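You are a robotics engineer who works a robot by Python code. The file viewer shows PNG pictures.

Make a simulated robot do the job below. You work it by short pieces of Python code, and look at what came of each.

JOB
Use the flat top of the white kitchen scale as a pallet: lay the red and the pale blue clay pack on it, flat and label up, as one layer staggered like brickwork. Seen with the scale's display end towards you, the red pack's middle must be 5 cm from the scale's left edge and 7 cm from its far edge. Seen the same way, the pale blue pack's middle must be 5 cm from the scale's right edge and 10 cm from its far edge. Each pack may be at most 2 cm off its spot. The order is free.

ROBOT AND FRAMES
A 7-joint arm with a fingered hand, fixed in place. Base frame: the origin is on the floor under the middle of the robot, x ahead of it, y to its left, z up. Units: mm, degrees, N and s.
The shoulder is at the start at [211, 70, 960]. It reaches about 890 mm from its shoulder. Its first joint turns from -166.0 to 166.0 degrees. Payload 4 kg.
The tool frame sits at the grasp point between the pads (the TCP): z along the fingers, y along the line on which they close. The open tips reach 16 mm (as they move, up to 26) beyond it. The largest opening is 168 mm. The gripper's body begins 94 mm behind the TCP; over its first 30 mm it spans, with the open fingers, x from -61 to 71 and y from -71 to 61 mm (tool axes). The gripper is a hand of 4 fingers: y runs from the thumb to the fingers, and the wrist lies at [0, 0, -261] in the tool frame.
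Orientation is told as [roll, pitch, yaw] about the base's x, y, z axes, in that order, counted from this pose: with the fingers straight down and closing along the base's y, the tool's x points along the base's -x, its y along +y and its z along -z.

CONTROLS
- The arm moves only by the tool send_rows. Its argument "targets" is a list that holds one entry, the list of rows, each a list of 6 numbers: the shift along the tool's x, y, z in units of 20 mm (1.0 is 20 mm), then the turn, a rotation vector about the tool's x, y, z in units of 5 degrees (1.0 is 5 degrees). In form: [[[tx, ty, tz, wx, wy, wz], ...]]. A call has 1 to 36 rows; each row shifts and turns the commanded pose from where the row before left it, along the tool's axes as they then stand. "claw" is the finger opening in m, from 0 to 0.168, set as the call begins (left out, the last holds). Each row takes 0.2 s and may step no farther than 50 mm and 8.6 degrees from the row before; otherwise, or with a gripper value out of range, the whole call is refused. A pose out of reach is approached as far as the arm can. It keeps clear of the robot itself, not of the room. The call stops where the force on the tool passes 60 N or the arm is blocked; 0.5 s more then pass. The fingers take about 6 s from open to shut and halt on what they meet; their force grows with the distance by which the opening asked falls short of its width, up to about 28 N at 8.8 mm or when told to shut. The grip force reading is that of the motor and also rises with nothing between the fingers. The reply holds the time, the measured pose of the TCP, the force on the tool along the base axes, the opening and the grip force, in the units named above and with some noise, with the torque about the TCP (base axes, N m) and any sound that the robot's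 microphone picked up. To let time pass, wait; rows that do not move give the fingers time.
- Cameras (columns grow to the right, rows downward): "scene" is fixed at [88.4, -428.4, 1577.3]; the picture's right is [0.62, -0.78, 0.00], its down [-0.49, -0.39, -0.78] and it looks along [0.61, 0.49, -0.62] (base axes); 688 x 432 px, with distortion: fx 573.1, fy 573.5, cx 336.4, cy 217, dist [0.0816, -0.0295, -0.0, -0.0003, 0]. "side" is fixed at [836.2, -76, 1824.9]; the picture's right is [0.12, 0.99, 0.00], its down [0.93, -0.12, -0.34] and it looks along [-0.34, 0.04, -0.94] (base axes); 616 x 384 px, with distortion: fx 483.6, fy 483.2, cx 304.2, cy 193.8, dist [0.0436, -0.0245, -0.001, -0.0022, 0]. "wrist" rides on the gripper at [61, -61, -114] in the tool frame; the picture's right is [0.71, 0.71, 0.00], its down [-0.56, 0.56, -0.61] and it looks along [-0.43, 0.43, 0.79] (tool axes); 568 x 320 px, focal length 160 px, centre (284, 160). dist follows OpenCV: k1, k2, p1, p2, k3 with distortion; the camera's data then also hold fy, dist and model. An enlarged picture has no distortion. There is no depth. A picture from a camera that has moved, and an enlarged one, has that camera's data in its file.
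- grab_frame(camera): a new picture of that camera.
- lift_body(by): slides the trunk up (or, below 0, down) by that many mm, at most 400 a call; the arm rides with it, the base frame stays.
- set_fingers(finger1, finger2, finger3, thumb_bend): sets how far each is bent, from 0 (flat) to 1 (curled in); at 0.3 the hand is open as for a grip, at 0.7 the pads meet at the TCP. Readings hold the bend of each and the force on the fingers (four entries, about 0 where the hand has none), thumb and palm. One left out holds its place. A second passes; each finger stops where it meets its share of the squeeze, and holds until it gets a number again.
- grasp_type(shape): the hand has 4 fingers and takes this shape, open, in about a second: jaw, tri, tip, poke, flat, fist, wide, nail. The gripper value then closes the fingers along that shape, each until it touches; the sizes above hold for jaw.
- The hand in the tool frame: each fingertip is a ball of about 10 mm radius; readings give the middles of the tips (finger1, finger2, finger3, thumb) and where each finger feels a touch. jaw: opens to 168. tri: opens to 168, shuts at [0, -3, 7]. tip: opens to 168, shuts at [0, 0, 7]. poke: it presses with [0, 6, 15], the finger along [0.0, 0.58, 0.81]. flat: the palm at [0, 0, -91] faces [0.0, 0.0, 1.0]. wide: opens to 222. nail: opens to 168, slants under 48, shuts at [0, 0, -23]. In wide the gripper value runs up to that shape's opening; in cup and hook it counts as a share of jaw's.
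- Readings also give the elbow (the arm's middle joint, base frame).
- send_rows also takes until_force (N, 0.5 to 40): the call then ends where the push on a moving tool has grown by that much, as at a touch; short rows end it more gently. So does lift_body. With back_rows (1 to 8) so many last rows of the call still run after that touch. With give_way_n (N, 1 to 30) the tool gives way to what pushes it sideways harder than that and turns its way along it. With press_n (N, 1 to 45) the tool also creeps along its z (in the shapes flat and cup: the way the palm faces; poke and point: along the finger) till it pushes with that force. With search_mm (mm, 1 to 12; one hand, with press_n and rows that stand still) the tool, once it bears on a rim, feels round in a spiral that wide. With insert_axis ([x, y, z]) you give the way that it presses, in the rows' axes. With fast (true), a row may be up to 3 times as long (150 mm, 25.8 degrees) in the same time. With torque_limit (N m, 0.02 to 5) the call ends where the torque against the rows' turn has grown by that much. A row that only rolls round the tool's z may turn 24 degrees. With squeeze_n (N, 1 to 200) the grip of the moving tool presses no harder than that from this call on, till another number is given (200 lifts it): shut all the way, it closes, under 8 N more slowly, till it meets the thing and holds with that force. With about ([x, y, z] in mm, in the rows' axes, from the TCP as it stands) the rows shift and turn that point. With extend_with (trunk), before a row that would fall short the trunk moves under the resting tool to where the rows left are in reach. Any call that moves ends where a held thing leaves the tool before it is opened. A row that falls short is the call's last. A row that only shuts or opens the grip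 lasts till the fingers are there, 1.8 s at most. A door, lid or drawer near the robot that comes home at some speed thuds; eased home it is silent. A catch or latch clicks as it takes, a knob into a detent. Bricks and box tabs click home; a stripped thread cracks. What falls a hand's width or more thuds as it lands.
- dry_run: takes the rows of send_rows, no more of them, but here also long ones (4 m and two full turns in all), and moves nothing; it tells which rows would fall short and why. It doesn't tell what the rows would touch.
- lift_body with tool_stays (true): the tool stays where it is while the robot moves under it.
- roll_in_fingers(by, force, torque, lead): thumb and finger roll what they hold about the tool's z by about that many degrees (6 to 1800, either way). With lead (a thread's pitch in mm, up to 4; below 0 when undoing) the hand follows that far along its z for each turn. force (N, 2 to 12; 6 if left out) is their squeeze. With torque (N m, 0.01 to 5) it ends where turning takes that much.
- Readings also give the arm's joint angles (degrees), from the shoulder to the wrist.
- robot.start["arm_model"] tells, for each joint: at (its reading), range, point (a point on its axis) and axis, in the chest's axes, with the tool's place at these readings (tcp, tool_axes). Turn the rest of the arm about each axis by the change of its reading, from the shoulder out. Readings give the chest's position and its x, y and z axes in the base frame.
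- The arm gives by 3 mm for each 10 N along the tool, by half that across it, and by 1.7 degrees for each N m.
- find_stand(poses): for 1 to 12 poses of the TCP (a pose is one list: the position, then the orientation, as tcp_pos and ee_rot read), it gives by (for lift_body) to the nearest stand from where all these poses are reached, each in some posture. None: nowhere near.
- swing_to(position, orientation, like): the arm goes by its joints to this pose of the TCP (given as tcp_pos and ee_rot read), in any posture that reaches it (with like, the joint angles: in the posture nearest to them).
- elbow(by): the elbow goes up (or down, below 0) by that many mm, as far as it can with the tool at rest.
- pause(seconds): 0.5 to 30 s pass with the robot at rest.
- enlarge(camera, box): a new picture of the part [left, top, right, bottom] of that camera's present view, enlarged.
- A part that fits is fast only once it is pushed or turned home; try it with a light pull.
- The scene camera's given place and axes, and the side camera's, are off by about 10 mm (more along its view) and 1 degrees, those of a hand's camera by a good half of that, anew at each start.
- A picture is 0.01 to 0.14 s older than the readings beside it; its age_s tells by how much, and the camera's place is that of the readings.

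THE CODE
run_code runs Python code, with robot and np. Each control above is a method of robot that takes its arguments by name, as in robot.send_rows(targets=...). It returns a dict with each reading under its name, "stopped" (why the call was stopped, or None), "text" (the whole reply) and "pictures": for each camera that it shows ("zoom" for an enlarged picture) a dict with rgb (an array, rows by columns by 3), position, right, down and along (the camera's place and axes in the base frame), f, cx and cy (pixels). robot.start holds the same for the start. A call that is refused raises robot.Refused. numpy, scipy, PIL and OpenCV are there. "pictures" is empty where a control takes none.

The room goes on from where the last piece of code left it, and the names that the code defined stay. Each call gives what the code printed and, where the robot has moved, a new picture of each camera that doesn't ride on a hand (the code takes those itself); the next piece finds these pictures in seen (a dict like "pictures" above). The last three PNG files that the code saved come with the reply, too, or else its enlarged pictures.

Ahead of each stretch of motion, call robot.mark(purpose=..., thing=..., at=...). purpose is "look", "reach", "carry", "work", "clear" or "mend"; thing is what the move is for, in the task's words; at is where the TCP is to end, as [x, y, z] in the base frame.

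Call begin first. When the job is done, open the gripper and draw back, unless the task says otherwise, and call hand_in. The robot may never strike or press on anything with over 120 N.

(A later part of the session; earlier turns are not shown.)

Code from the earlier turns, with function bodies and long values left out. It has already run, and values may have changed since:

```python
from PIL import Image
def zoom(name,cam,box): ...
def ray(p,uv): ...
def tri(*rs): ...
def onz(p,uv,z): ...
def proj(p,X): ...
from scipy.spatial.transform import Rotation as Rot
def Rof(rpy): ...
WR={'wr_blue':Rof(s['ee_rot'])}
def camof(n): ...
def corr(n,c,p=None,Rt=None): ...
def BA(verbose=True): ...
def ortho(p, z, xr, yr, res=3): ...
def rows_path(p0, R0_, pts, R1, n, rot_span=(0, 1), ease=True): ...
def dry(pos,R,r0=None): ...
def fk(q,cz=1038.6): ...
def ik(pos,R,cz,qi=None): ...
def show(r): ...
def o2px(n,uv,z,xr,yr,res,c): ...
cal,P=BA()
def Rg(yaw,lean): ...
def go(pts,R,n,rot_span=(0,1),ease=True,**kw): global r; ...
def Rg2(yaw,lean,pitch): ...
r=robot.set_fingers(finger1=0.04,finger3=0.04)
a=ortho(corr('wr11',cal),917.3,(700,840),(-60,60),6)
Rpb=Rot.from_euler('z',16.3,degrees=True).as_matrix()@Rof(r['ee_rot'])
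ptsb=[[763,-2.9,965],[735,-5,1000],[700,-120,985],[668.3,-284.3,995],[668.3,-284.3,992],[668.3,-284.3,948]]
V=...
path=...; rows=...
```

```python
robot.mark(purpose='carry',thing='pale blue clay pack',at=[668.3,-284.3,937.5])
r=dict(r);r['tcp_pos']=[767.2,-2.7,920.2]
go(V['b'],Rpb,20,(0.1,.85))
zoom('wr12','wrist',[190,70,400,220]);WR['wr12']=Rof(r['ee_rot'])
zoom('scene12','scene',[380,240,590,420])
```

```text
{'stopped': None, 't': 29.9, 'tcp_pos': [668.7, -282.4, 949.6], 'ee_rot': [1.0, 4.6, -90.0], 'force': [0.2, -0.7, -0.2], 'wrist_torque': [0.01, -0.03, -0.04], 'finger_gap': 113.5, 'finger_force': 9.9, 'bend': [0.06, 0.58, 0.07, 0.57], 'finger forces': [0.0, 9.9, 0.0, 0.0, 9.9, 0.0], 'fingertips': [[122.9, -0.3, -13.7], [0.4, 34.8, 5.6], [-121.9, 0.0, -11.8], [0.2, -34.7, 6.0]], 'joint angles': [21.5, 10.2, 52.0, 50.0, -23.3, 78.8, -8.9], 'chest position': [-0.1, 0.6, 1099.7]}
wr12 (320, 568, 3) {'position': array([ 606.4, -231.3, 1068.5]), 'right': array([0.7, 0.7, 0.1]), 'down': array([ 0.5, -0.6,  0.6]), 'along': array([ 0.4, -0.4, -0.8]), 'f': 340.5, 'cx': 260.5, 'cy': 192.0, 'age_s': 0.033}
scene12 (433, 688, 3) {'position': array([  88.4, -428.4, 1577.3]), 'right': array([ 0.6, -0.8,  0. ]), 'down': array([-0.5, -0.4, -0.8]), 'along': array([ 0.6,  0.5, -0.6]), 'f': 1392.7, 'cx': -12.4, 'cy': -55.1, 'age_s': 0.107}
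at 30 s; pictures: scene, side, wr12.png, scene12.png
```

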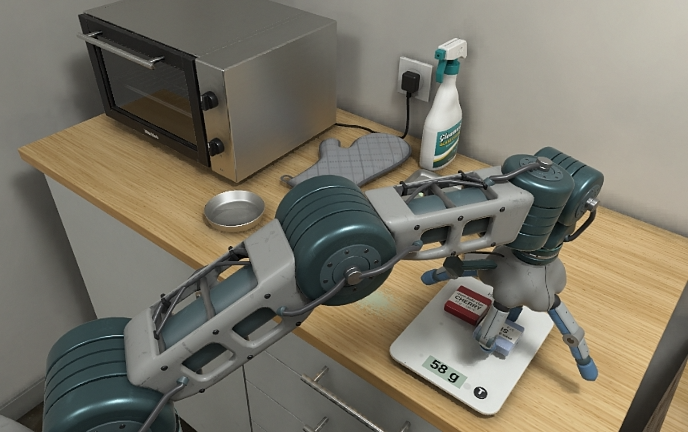

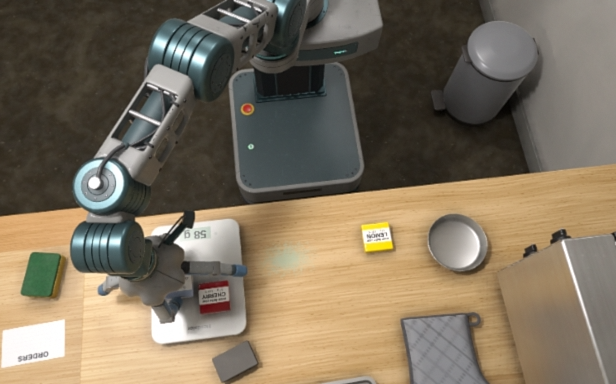

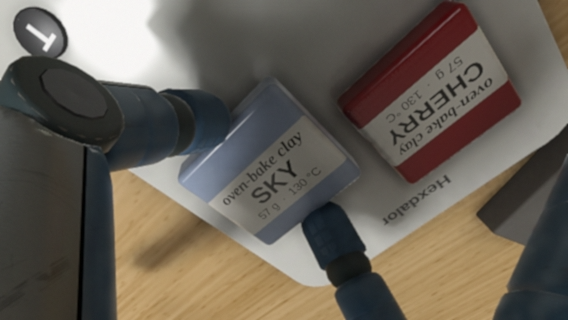

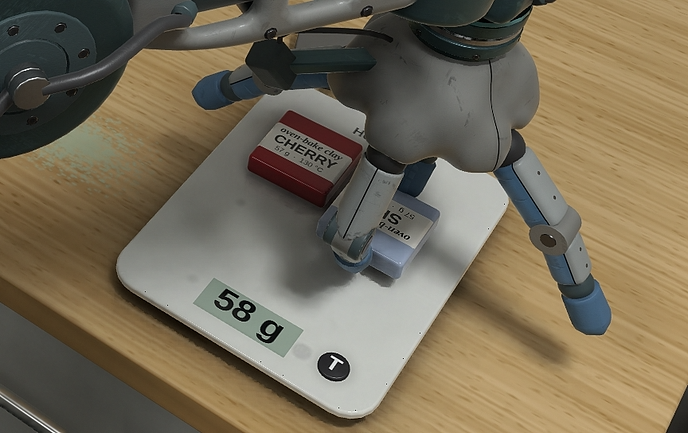

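```python
r=dict(r);r['tcp_pos']=[668.7,-283.2,949.0]
go([[668.3,-284.3,935.8]],Rpb,7,ease=False,until_force=2)
zoom('scene13','scene',[380,240,590,420])
if r['stopped'] and r['tcp_pos'][2]<939.5:
    robot.mark(purpose='clear',thing='pale blue clay pack',at=[640,-265,1030])
    r=robot.set_fingers(finger2=0.5,thumb_bend=0.5);show(r)
    zoom('wr14','wrist',[190,70,400,220]);zoom('scene14','scene',[380,240,590,420])
```

```text
{'stopped': "stopped in row 7: the force on the tool changed by as much as was asked; the commanded pose now lies on the row's line, as far along as the tool got", 't': 32.2, 'tcp_pos': [668.9, -284.9, 938.0], 'ee_rot': [1.0, 4.6, -90.0], 'force': [-0.6, 0.6, 1.1], 'wrist_torque': [0.04, -0.05, 0.0], 'finger_gap': 113.5, 'finger_force': 10.4, 'bend': [0.06, 0.58, 0.07, 0.57], 'finger forces': [0.1, 10.1, 0.1, 0.0, 10.1, 0.0], 'fingertips': [[122.9, -0.3, -13.7], [0.4, 34.8, 5.6], [-121.9, 0.0, -11.8], [0.2, -34.7, 6.0]], 'joint angles': [20.8, 10.7, 52.1, 52.2, -19.3, 76.6, -12.8], 'chest position': [-0.2, 0.6, 1099.7]}
scene13 (433, 688, 3) {'position': array([  88.4, -428.4, 1577.3]), 'right': array([ 0.6, -0.8,  0. ]), 'down': array([-0.5, -0.4, -0.8]), 'along': array([ 0.6,  0.5, -0.6]), 'f': 1392.7, 'cx': -12.4, 'cy': -55.1, 'age_s': 0.089}
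{'stopped': None, 't': 33.1, 'tcp_pos': [668.9, -285.1, 937.7], 'ee_rot': [1.0, 4.6, -90.0], 'force': [-0.5, -0.4, 0.4], 'wrist_torque': [0.0, 0.03, 0.0], 'finger_gap': 119.4, 'finger_force': 0.1, 'bend': [0.06, 0.5, 0.07, 0.49], 'finger forces': [0.0, 0.1, 0.0, 0.0, 0.0, 0.0], 'fingertips': [[122.9, -0.3, -13.7], [0.1, 52.3, 6.5], [-121.9, 0.0, -11.8], [0.4, -51.8, 5.9]], 'joint angles': [20.8, 10.7, 52.1, 52.1, -19.2, 76.6, -12.8], 'chest position': [-0.1, 0.5, 1099.7]}
wr14 (320, 568, 3) {'position': array([ 605.8, -234. , 1054.6]), 'right': array([0.7, 0.7, 0.1]), 'down': array([ 0.5, -0.6,  0.6]), 'along': array([ 0.4, -0.4, -0.8]), 'f': 340.5, 'cx': 260.5, 'cy': 192.0, 'age_s': 0.026}
scene14 (433, 688, 3) {'position': array([  88.4, -428.4, 1577.3]), 'right': array([ 0.6, -0.8,  0. ]), 'down': array([-0.5, -0.4, -0.8]), 'along': array([ 0.6,  0.5, -0.6]), 'f': 1392.7, 'cx': -12.4, 'cy': -55.1, 'age_s': 0.101}
at 33 s; pictures: scene, side, scene13.png, wr14.png, scene14.png
```

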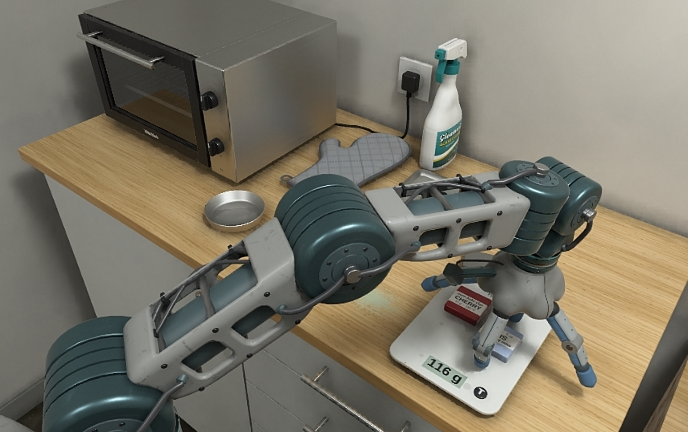

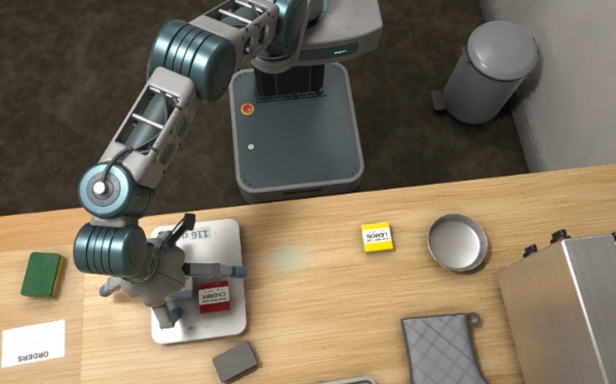

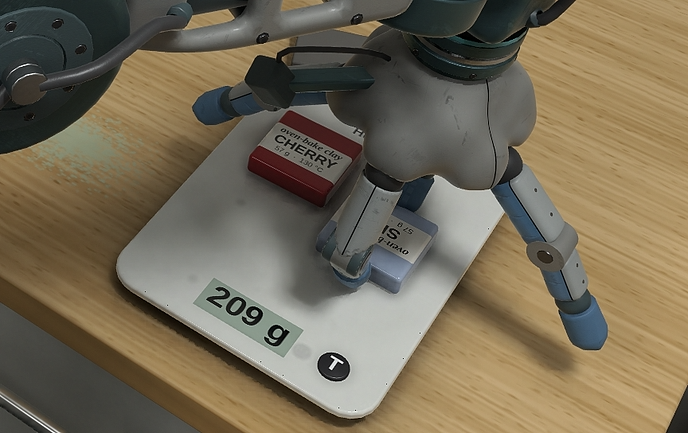

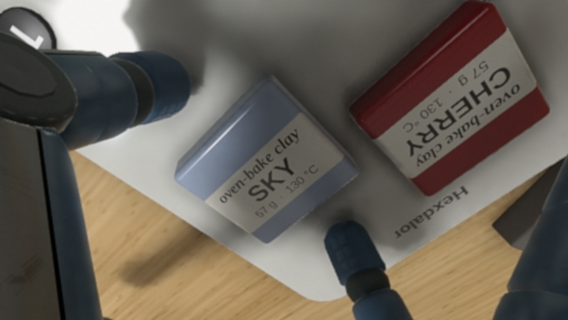

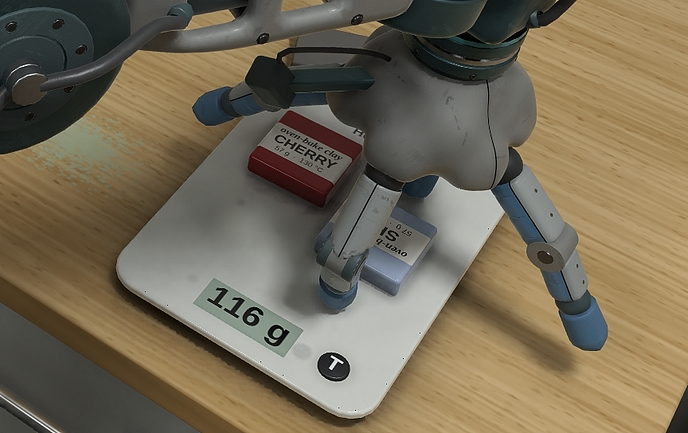

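```python
ptsr=[[668.5,-285,1000],[655,-275,1030],[560,-170,1060]];Re=Rof([0,0,-90])
rows,path=rows_path(r['tcp_pos'],Rof(r['ee_rot']),ptsr,Re,14,(0.05,.5));print(path)
d=robot.dry_run(targets=[rows])['text'];print(d)
if d.startswith('every row'):
    robot.mark(purpose='clear',thing='pale blue clay pack',at=[560,-170,1060])
    r=robot.send_rows(targets=[rows]);show(r)
    zoom('sideF','side',[120,200,280,360]);zoom('sceneF','scene',[375,260,575,425])
    Image.fromarray(np.hstack([ortho(corr('sideF',cal),921.1,(520,800),(-350,-140)),ortho(corr('sideF',cal),935,(520,800),(-350,-140))])).save('o.png')
```

```text
[[ 668.9 -285.1  940.5]
 [ 668.7 -285.   948.7]
 [ 667.8 -284.3  962. ]
 [ 665.  -281.8  979.2]
 [ 658.3 -275.3  998. ]
 [ 646.7 -263.6 1014.7]
 [ 632.  -248.3 1027.6]
 [ 616.4 -231.6 1037.3]
 [ 601.3 -215.2 1044.7]
 [ 587.5 -200.2 1050.4]
 [ 575.9 -187.6 1054.7]
 [ 567.2 -178.  1057.7]
 [ 561.8 -172.  1059.4]
 [ 560.  -170.  1060. ]]
every row is in reach
fingertips at the last pose, as now bent (base frame): [[559.0, -47.0, 1072.0], [611.0, -170.0, 1053.0], [560.0, -292.0, 1071.0], [507.0, -170.0, 1053.0]]
{'stopped': None, 't': 36.3, 'tcp_pos': [559.0, -170.5, 1059.8], 'ee_rot': [-0.3, -0.1, -90.0], 'force': [0.5, 0.1, 0.5], 'wrist_torque': [0.0, -0.01, -0.03], 'finger_gap': 119.3, 'finger_force': 0.0, 'bend': [0.06, 0.5, 0.07, 0.49], 'finger forces': [0.0, 0.1, 0.0, 0.0, 0.1, 0.1], 'fingertips': [[122.5, 0.5, -11.5], [-0.5, 51.8, 7.1], [-121.9, 0.0, -11.8], [0.4, -51.8, 5.9]], 'joint angles': [7.2, 16.4, 9.9, 93.5, 1.5, 76.9, -25.0], 'chest position': [-0.3, 0.7, 1099.7]}
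sideF (385, 616, 3) {'position': array([ 836.2,  -76. , 1824.9]), 'right': array([0.1, 1. , 0. ]), 'down': array([ 0.9, -0.1, -0.3]), 'along': array([-0.3,  0. , -0.9]), 'f': 1167.4, 'cx': 557.3, 'cy': -15.0, 'age_s': 0.066}
sceneF (433, 688, 3) {'position': array([  88.4, -428.4, 1577.3]), 'right': array([ 0.6, -0.8,  0. ]), 'down': array([-0.5, -0.4, -0.8]), 'along': array([ 0.6,  0.5, -0.6]), 'f': 1519.9, 'cx': -19.1, 'cy': -112.6, 'age_s': 0.044}
at 36 s; pictures: scene, side, sideF.png, sceneF.png, o.png
```

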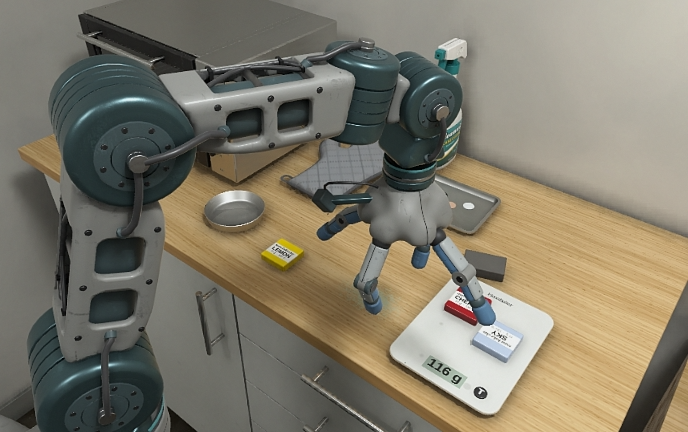

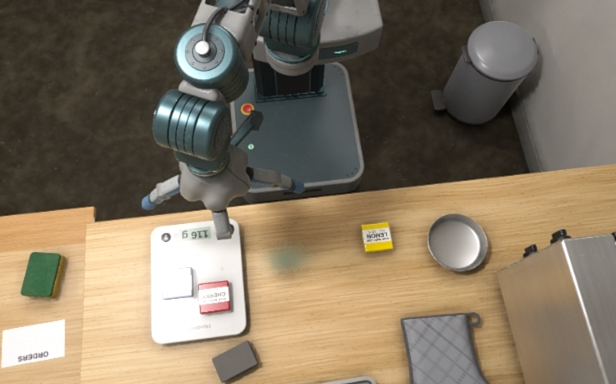

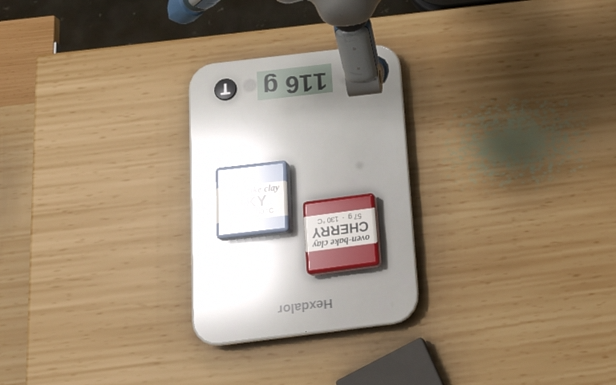

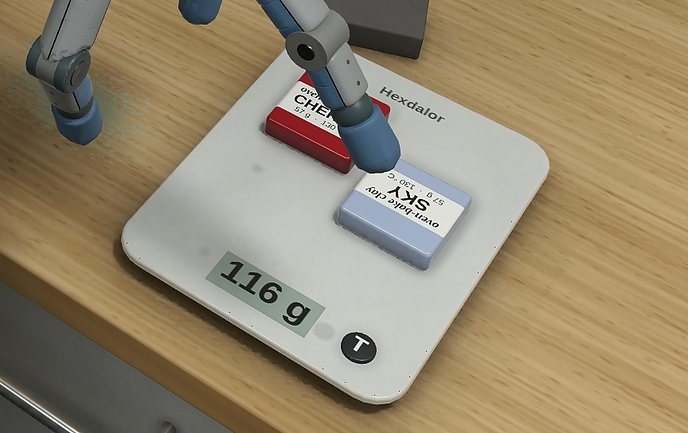

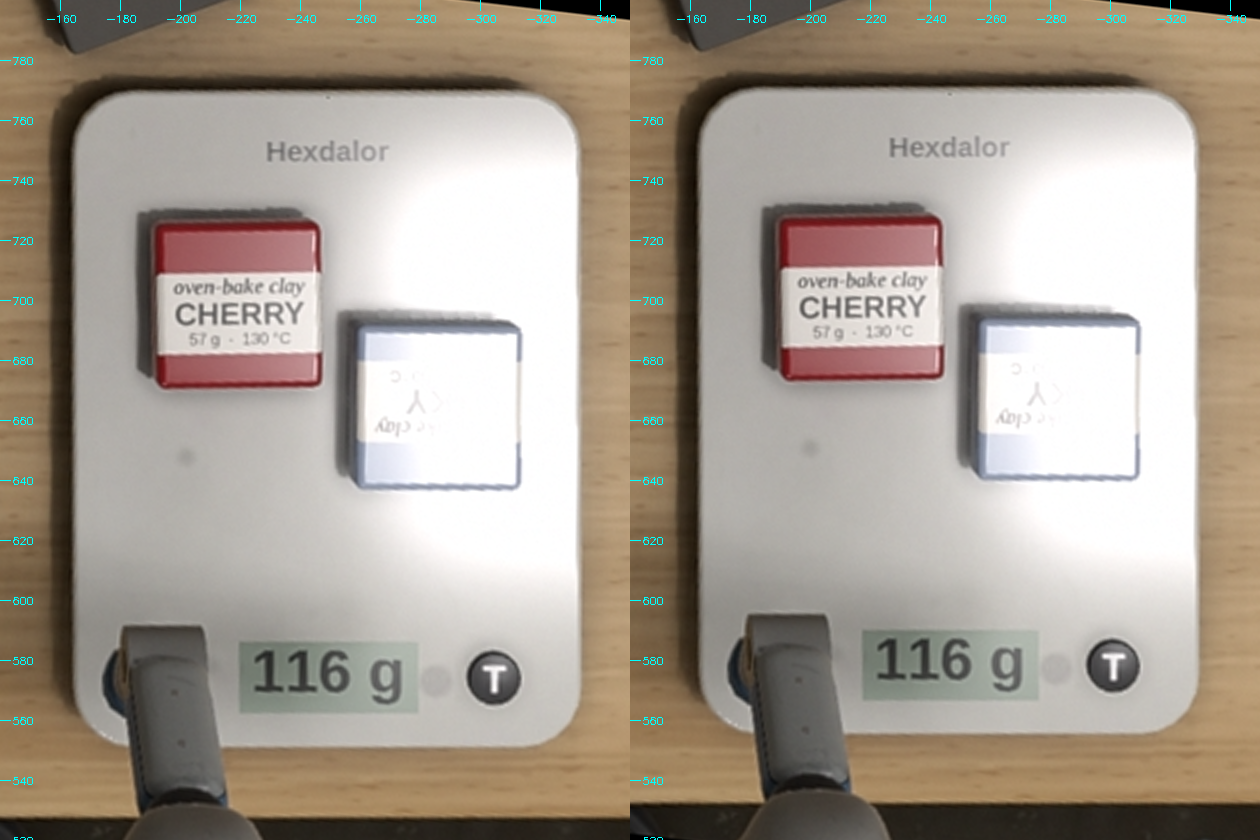

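Request:
hand_in()

```text
Handed in.
```

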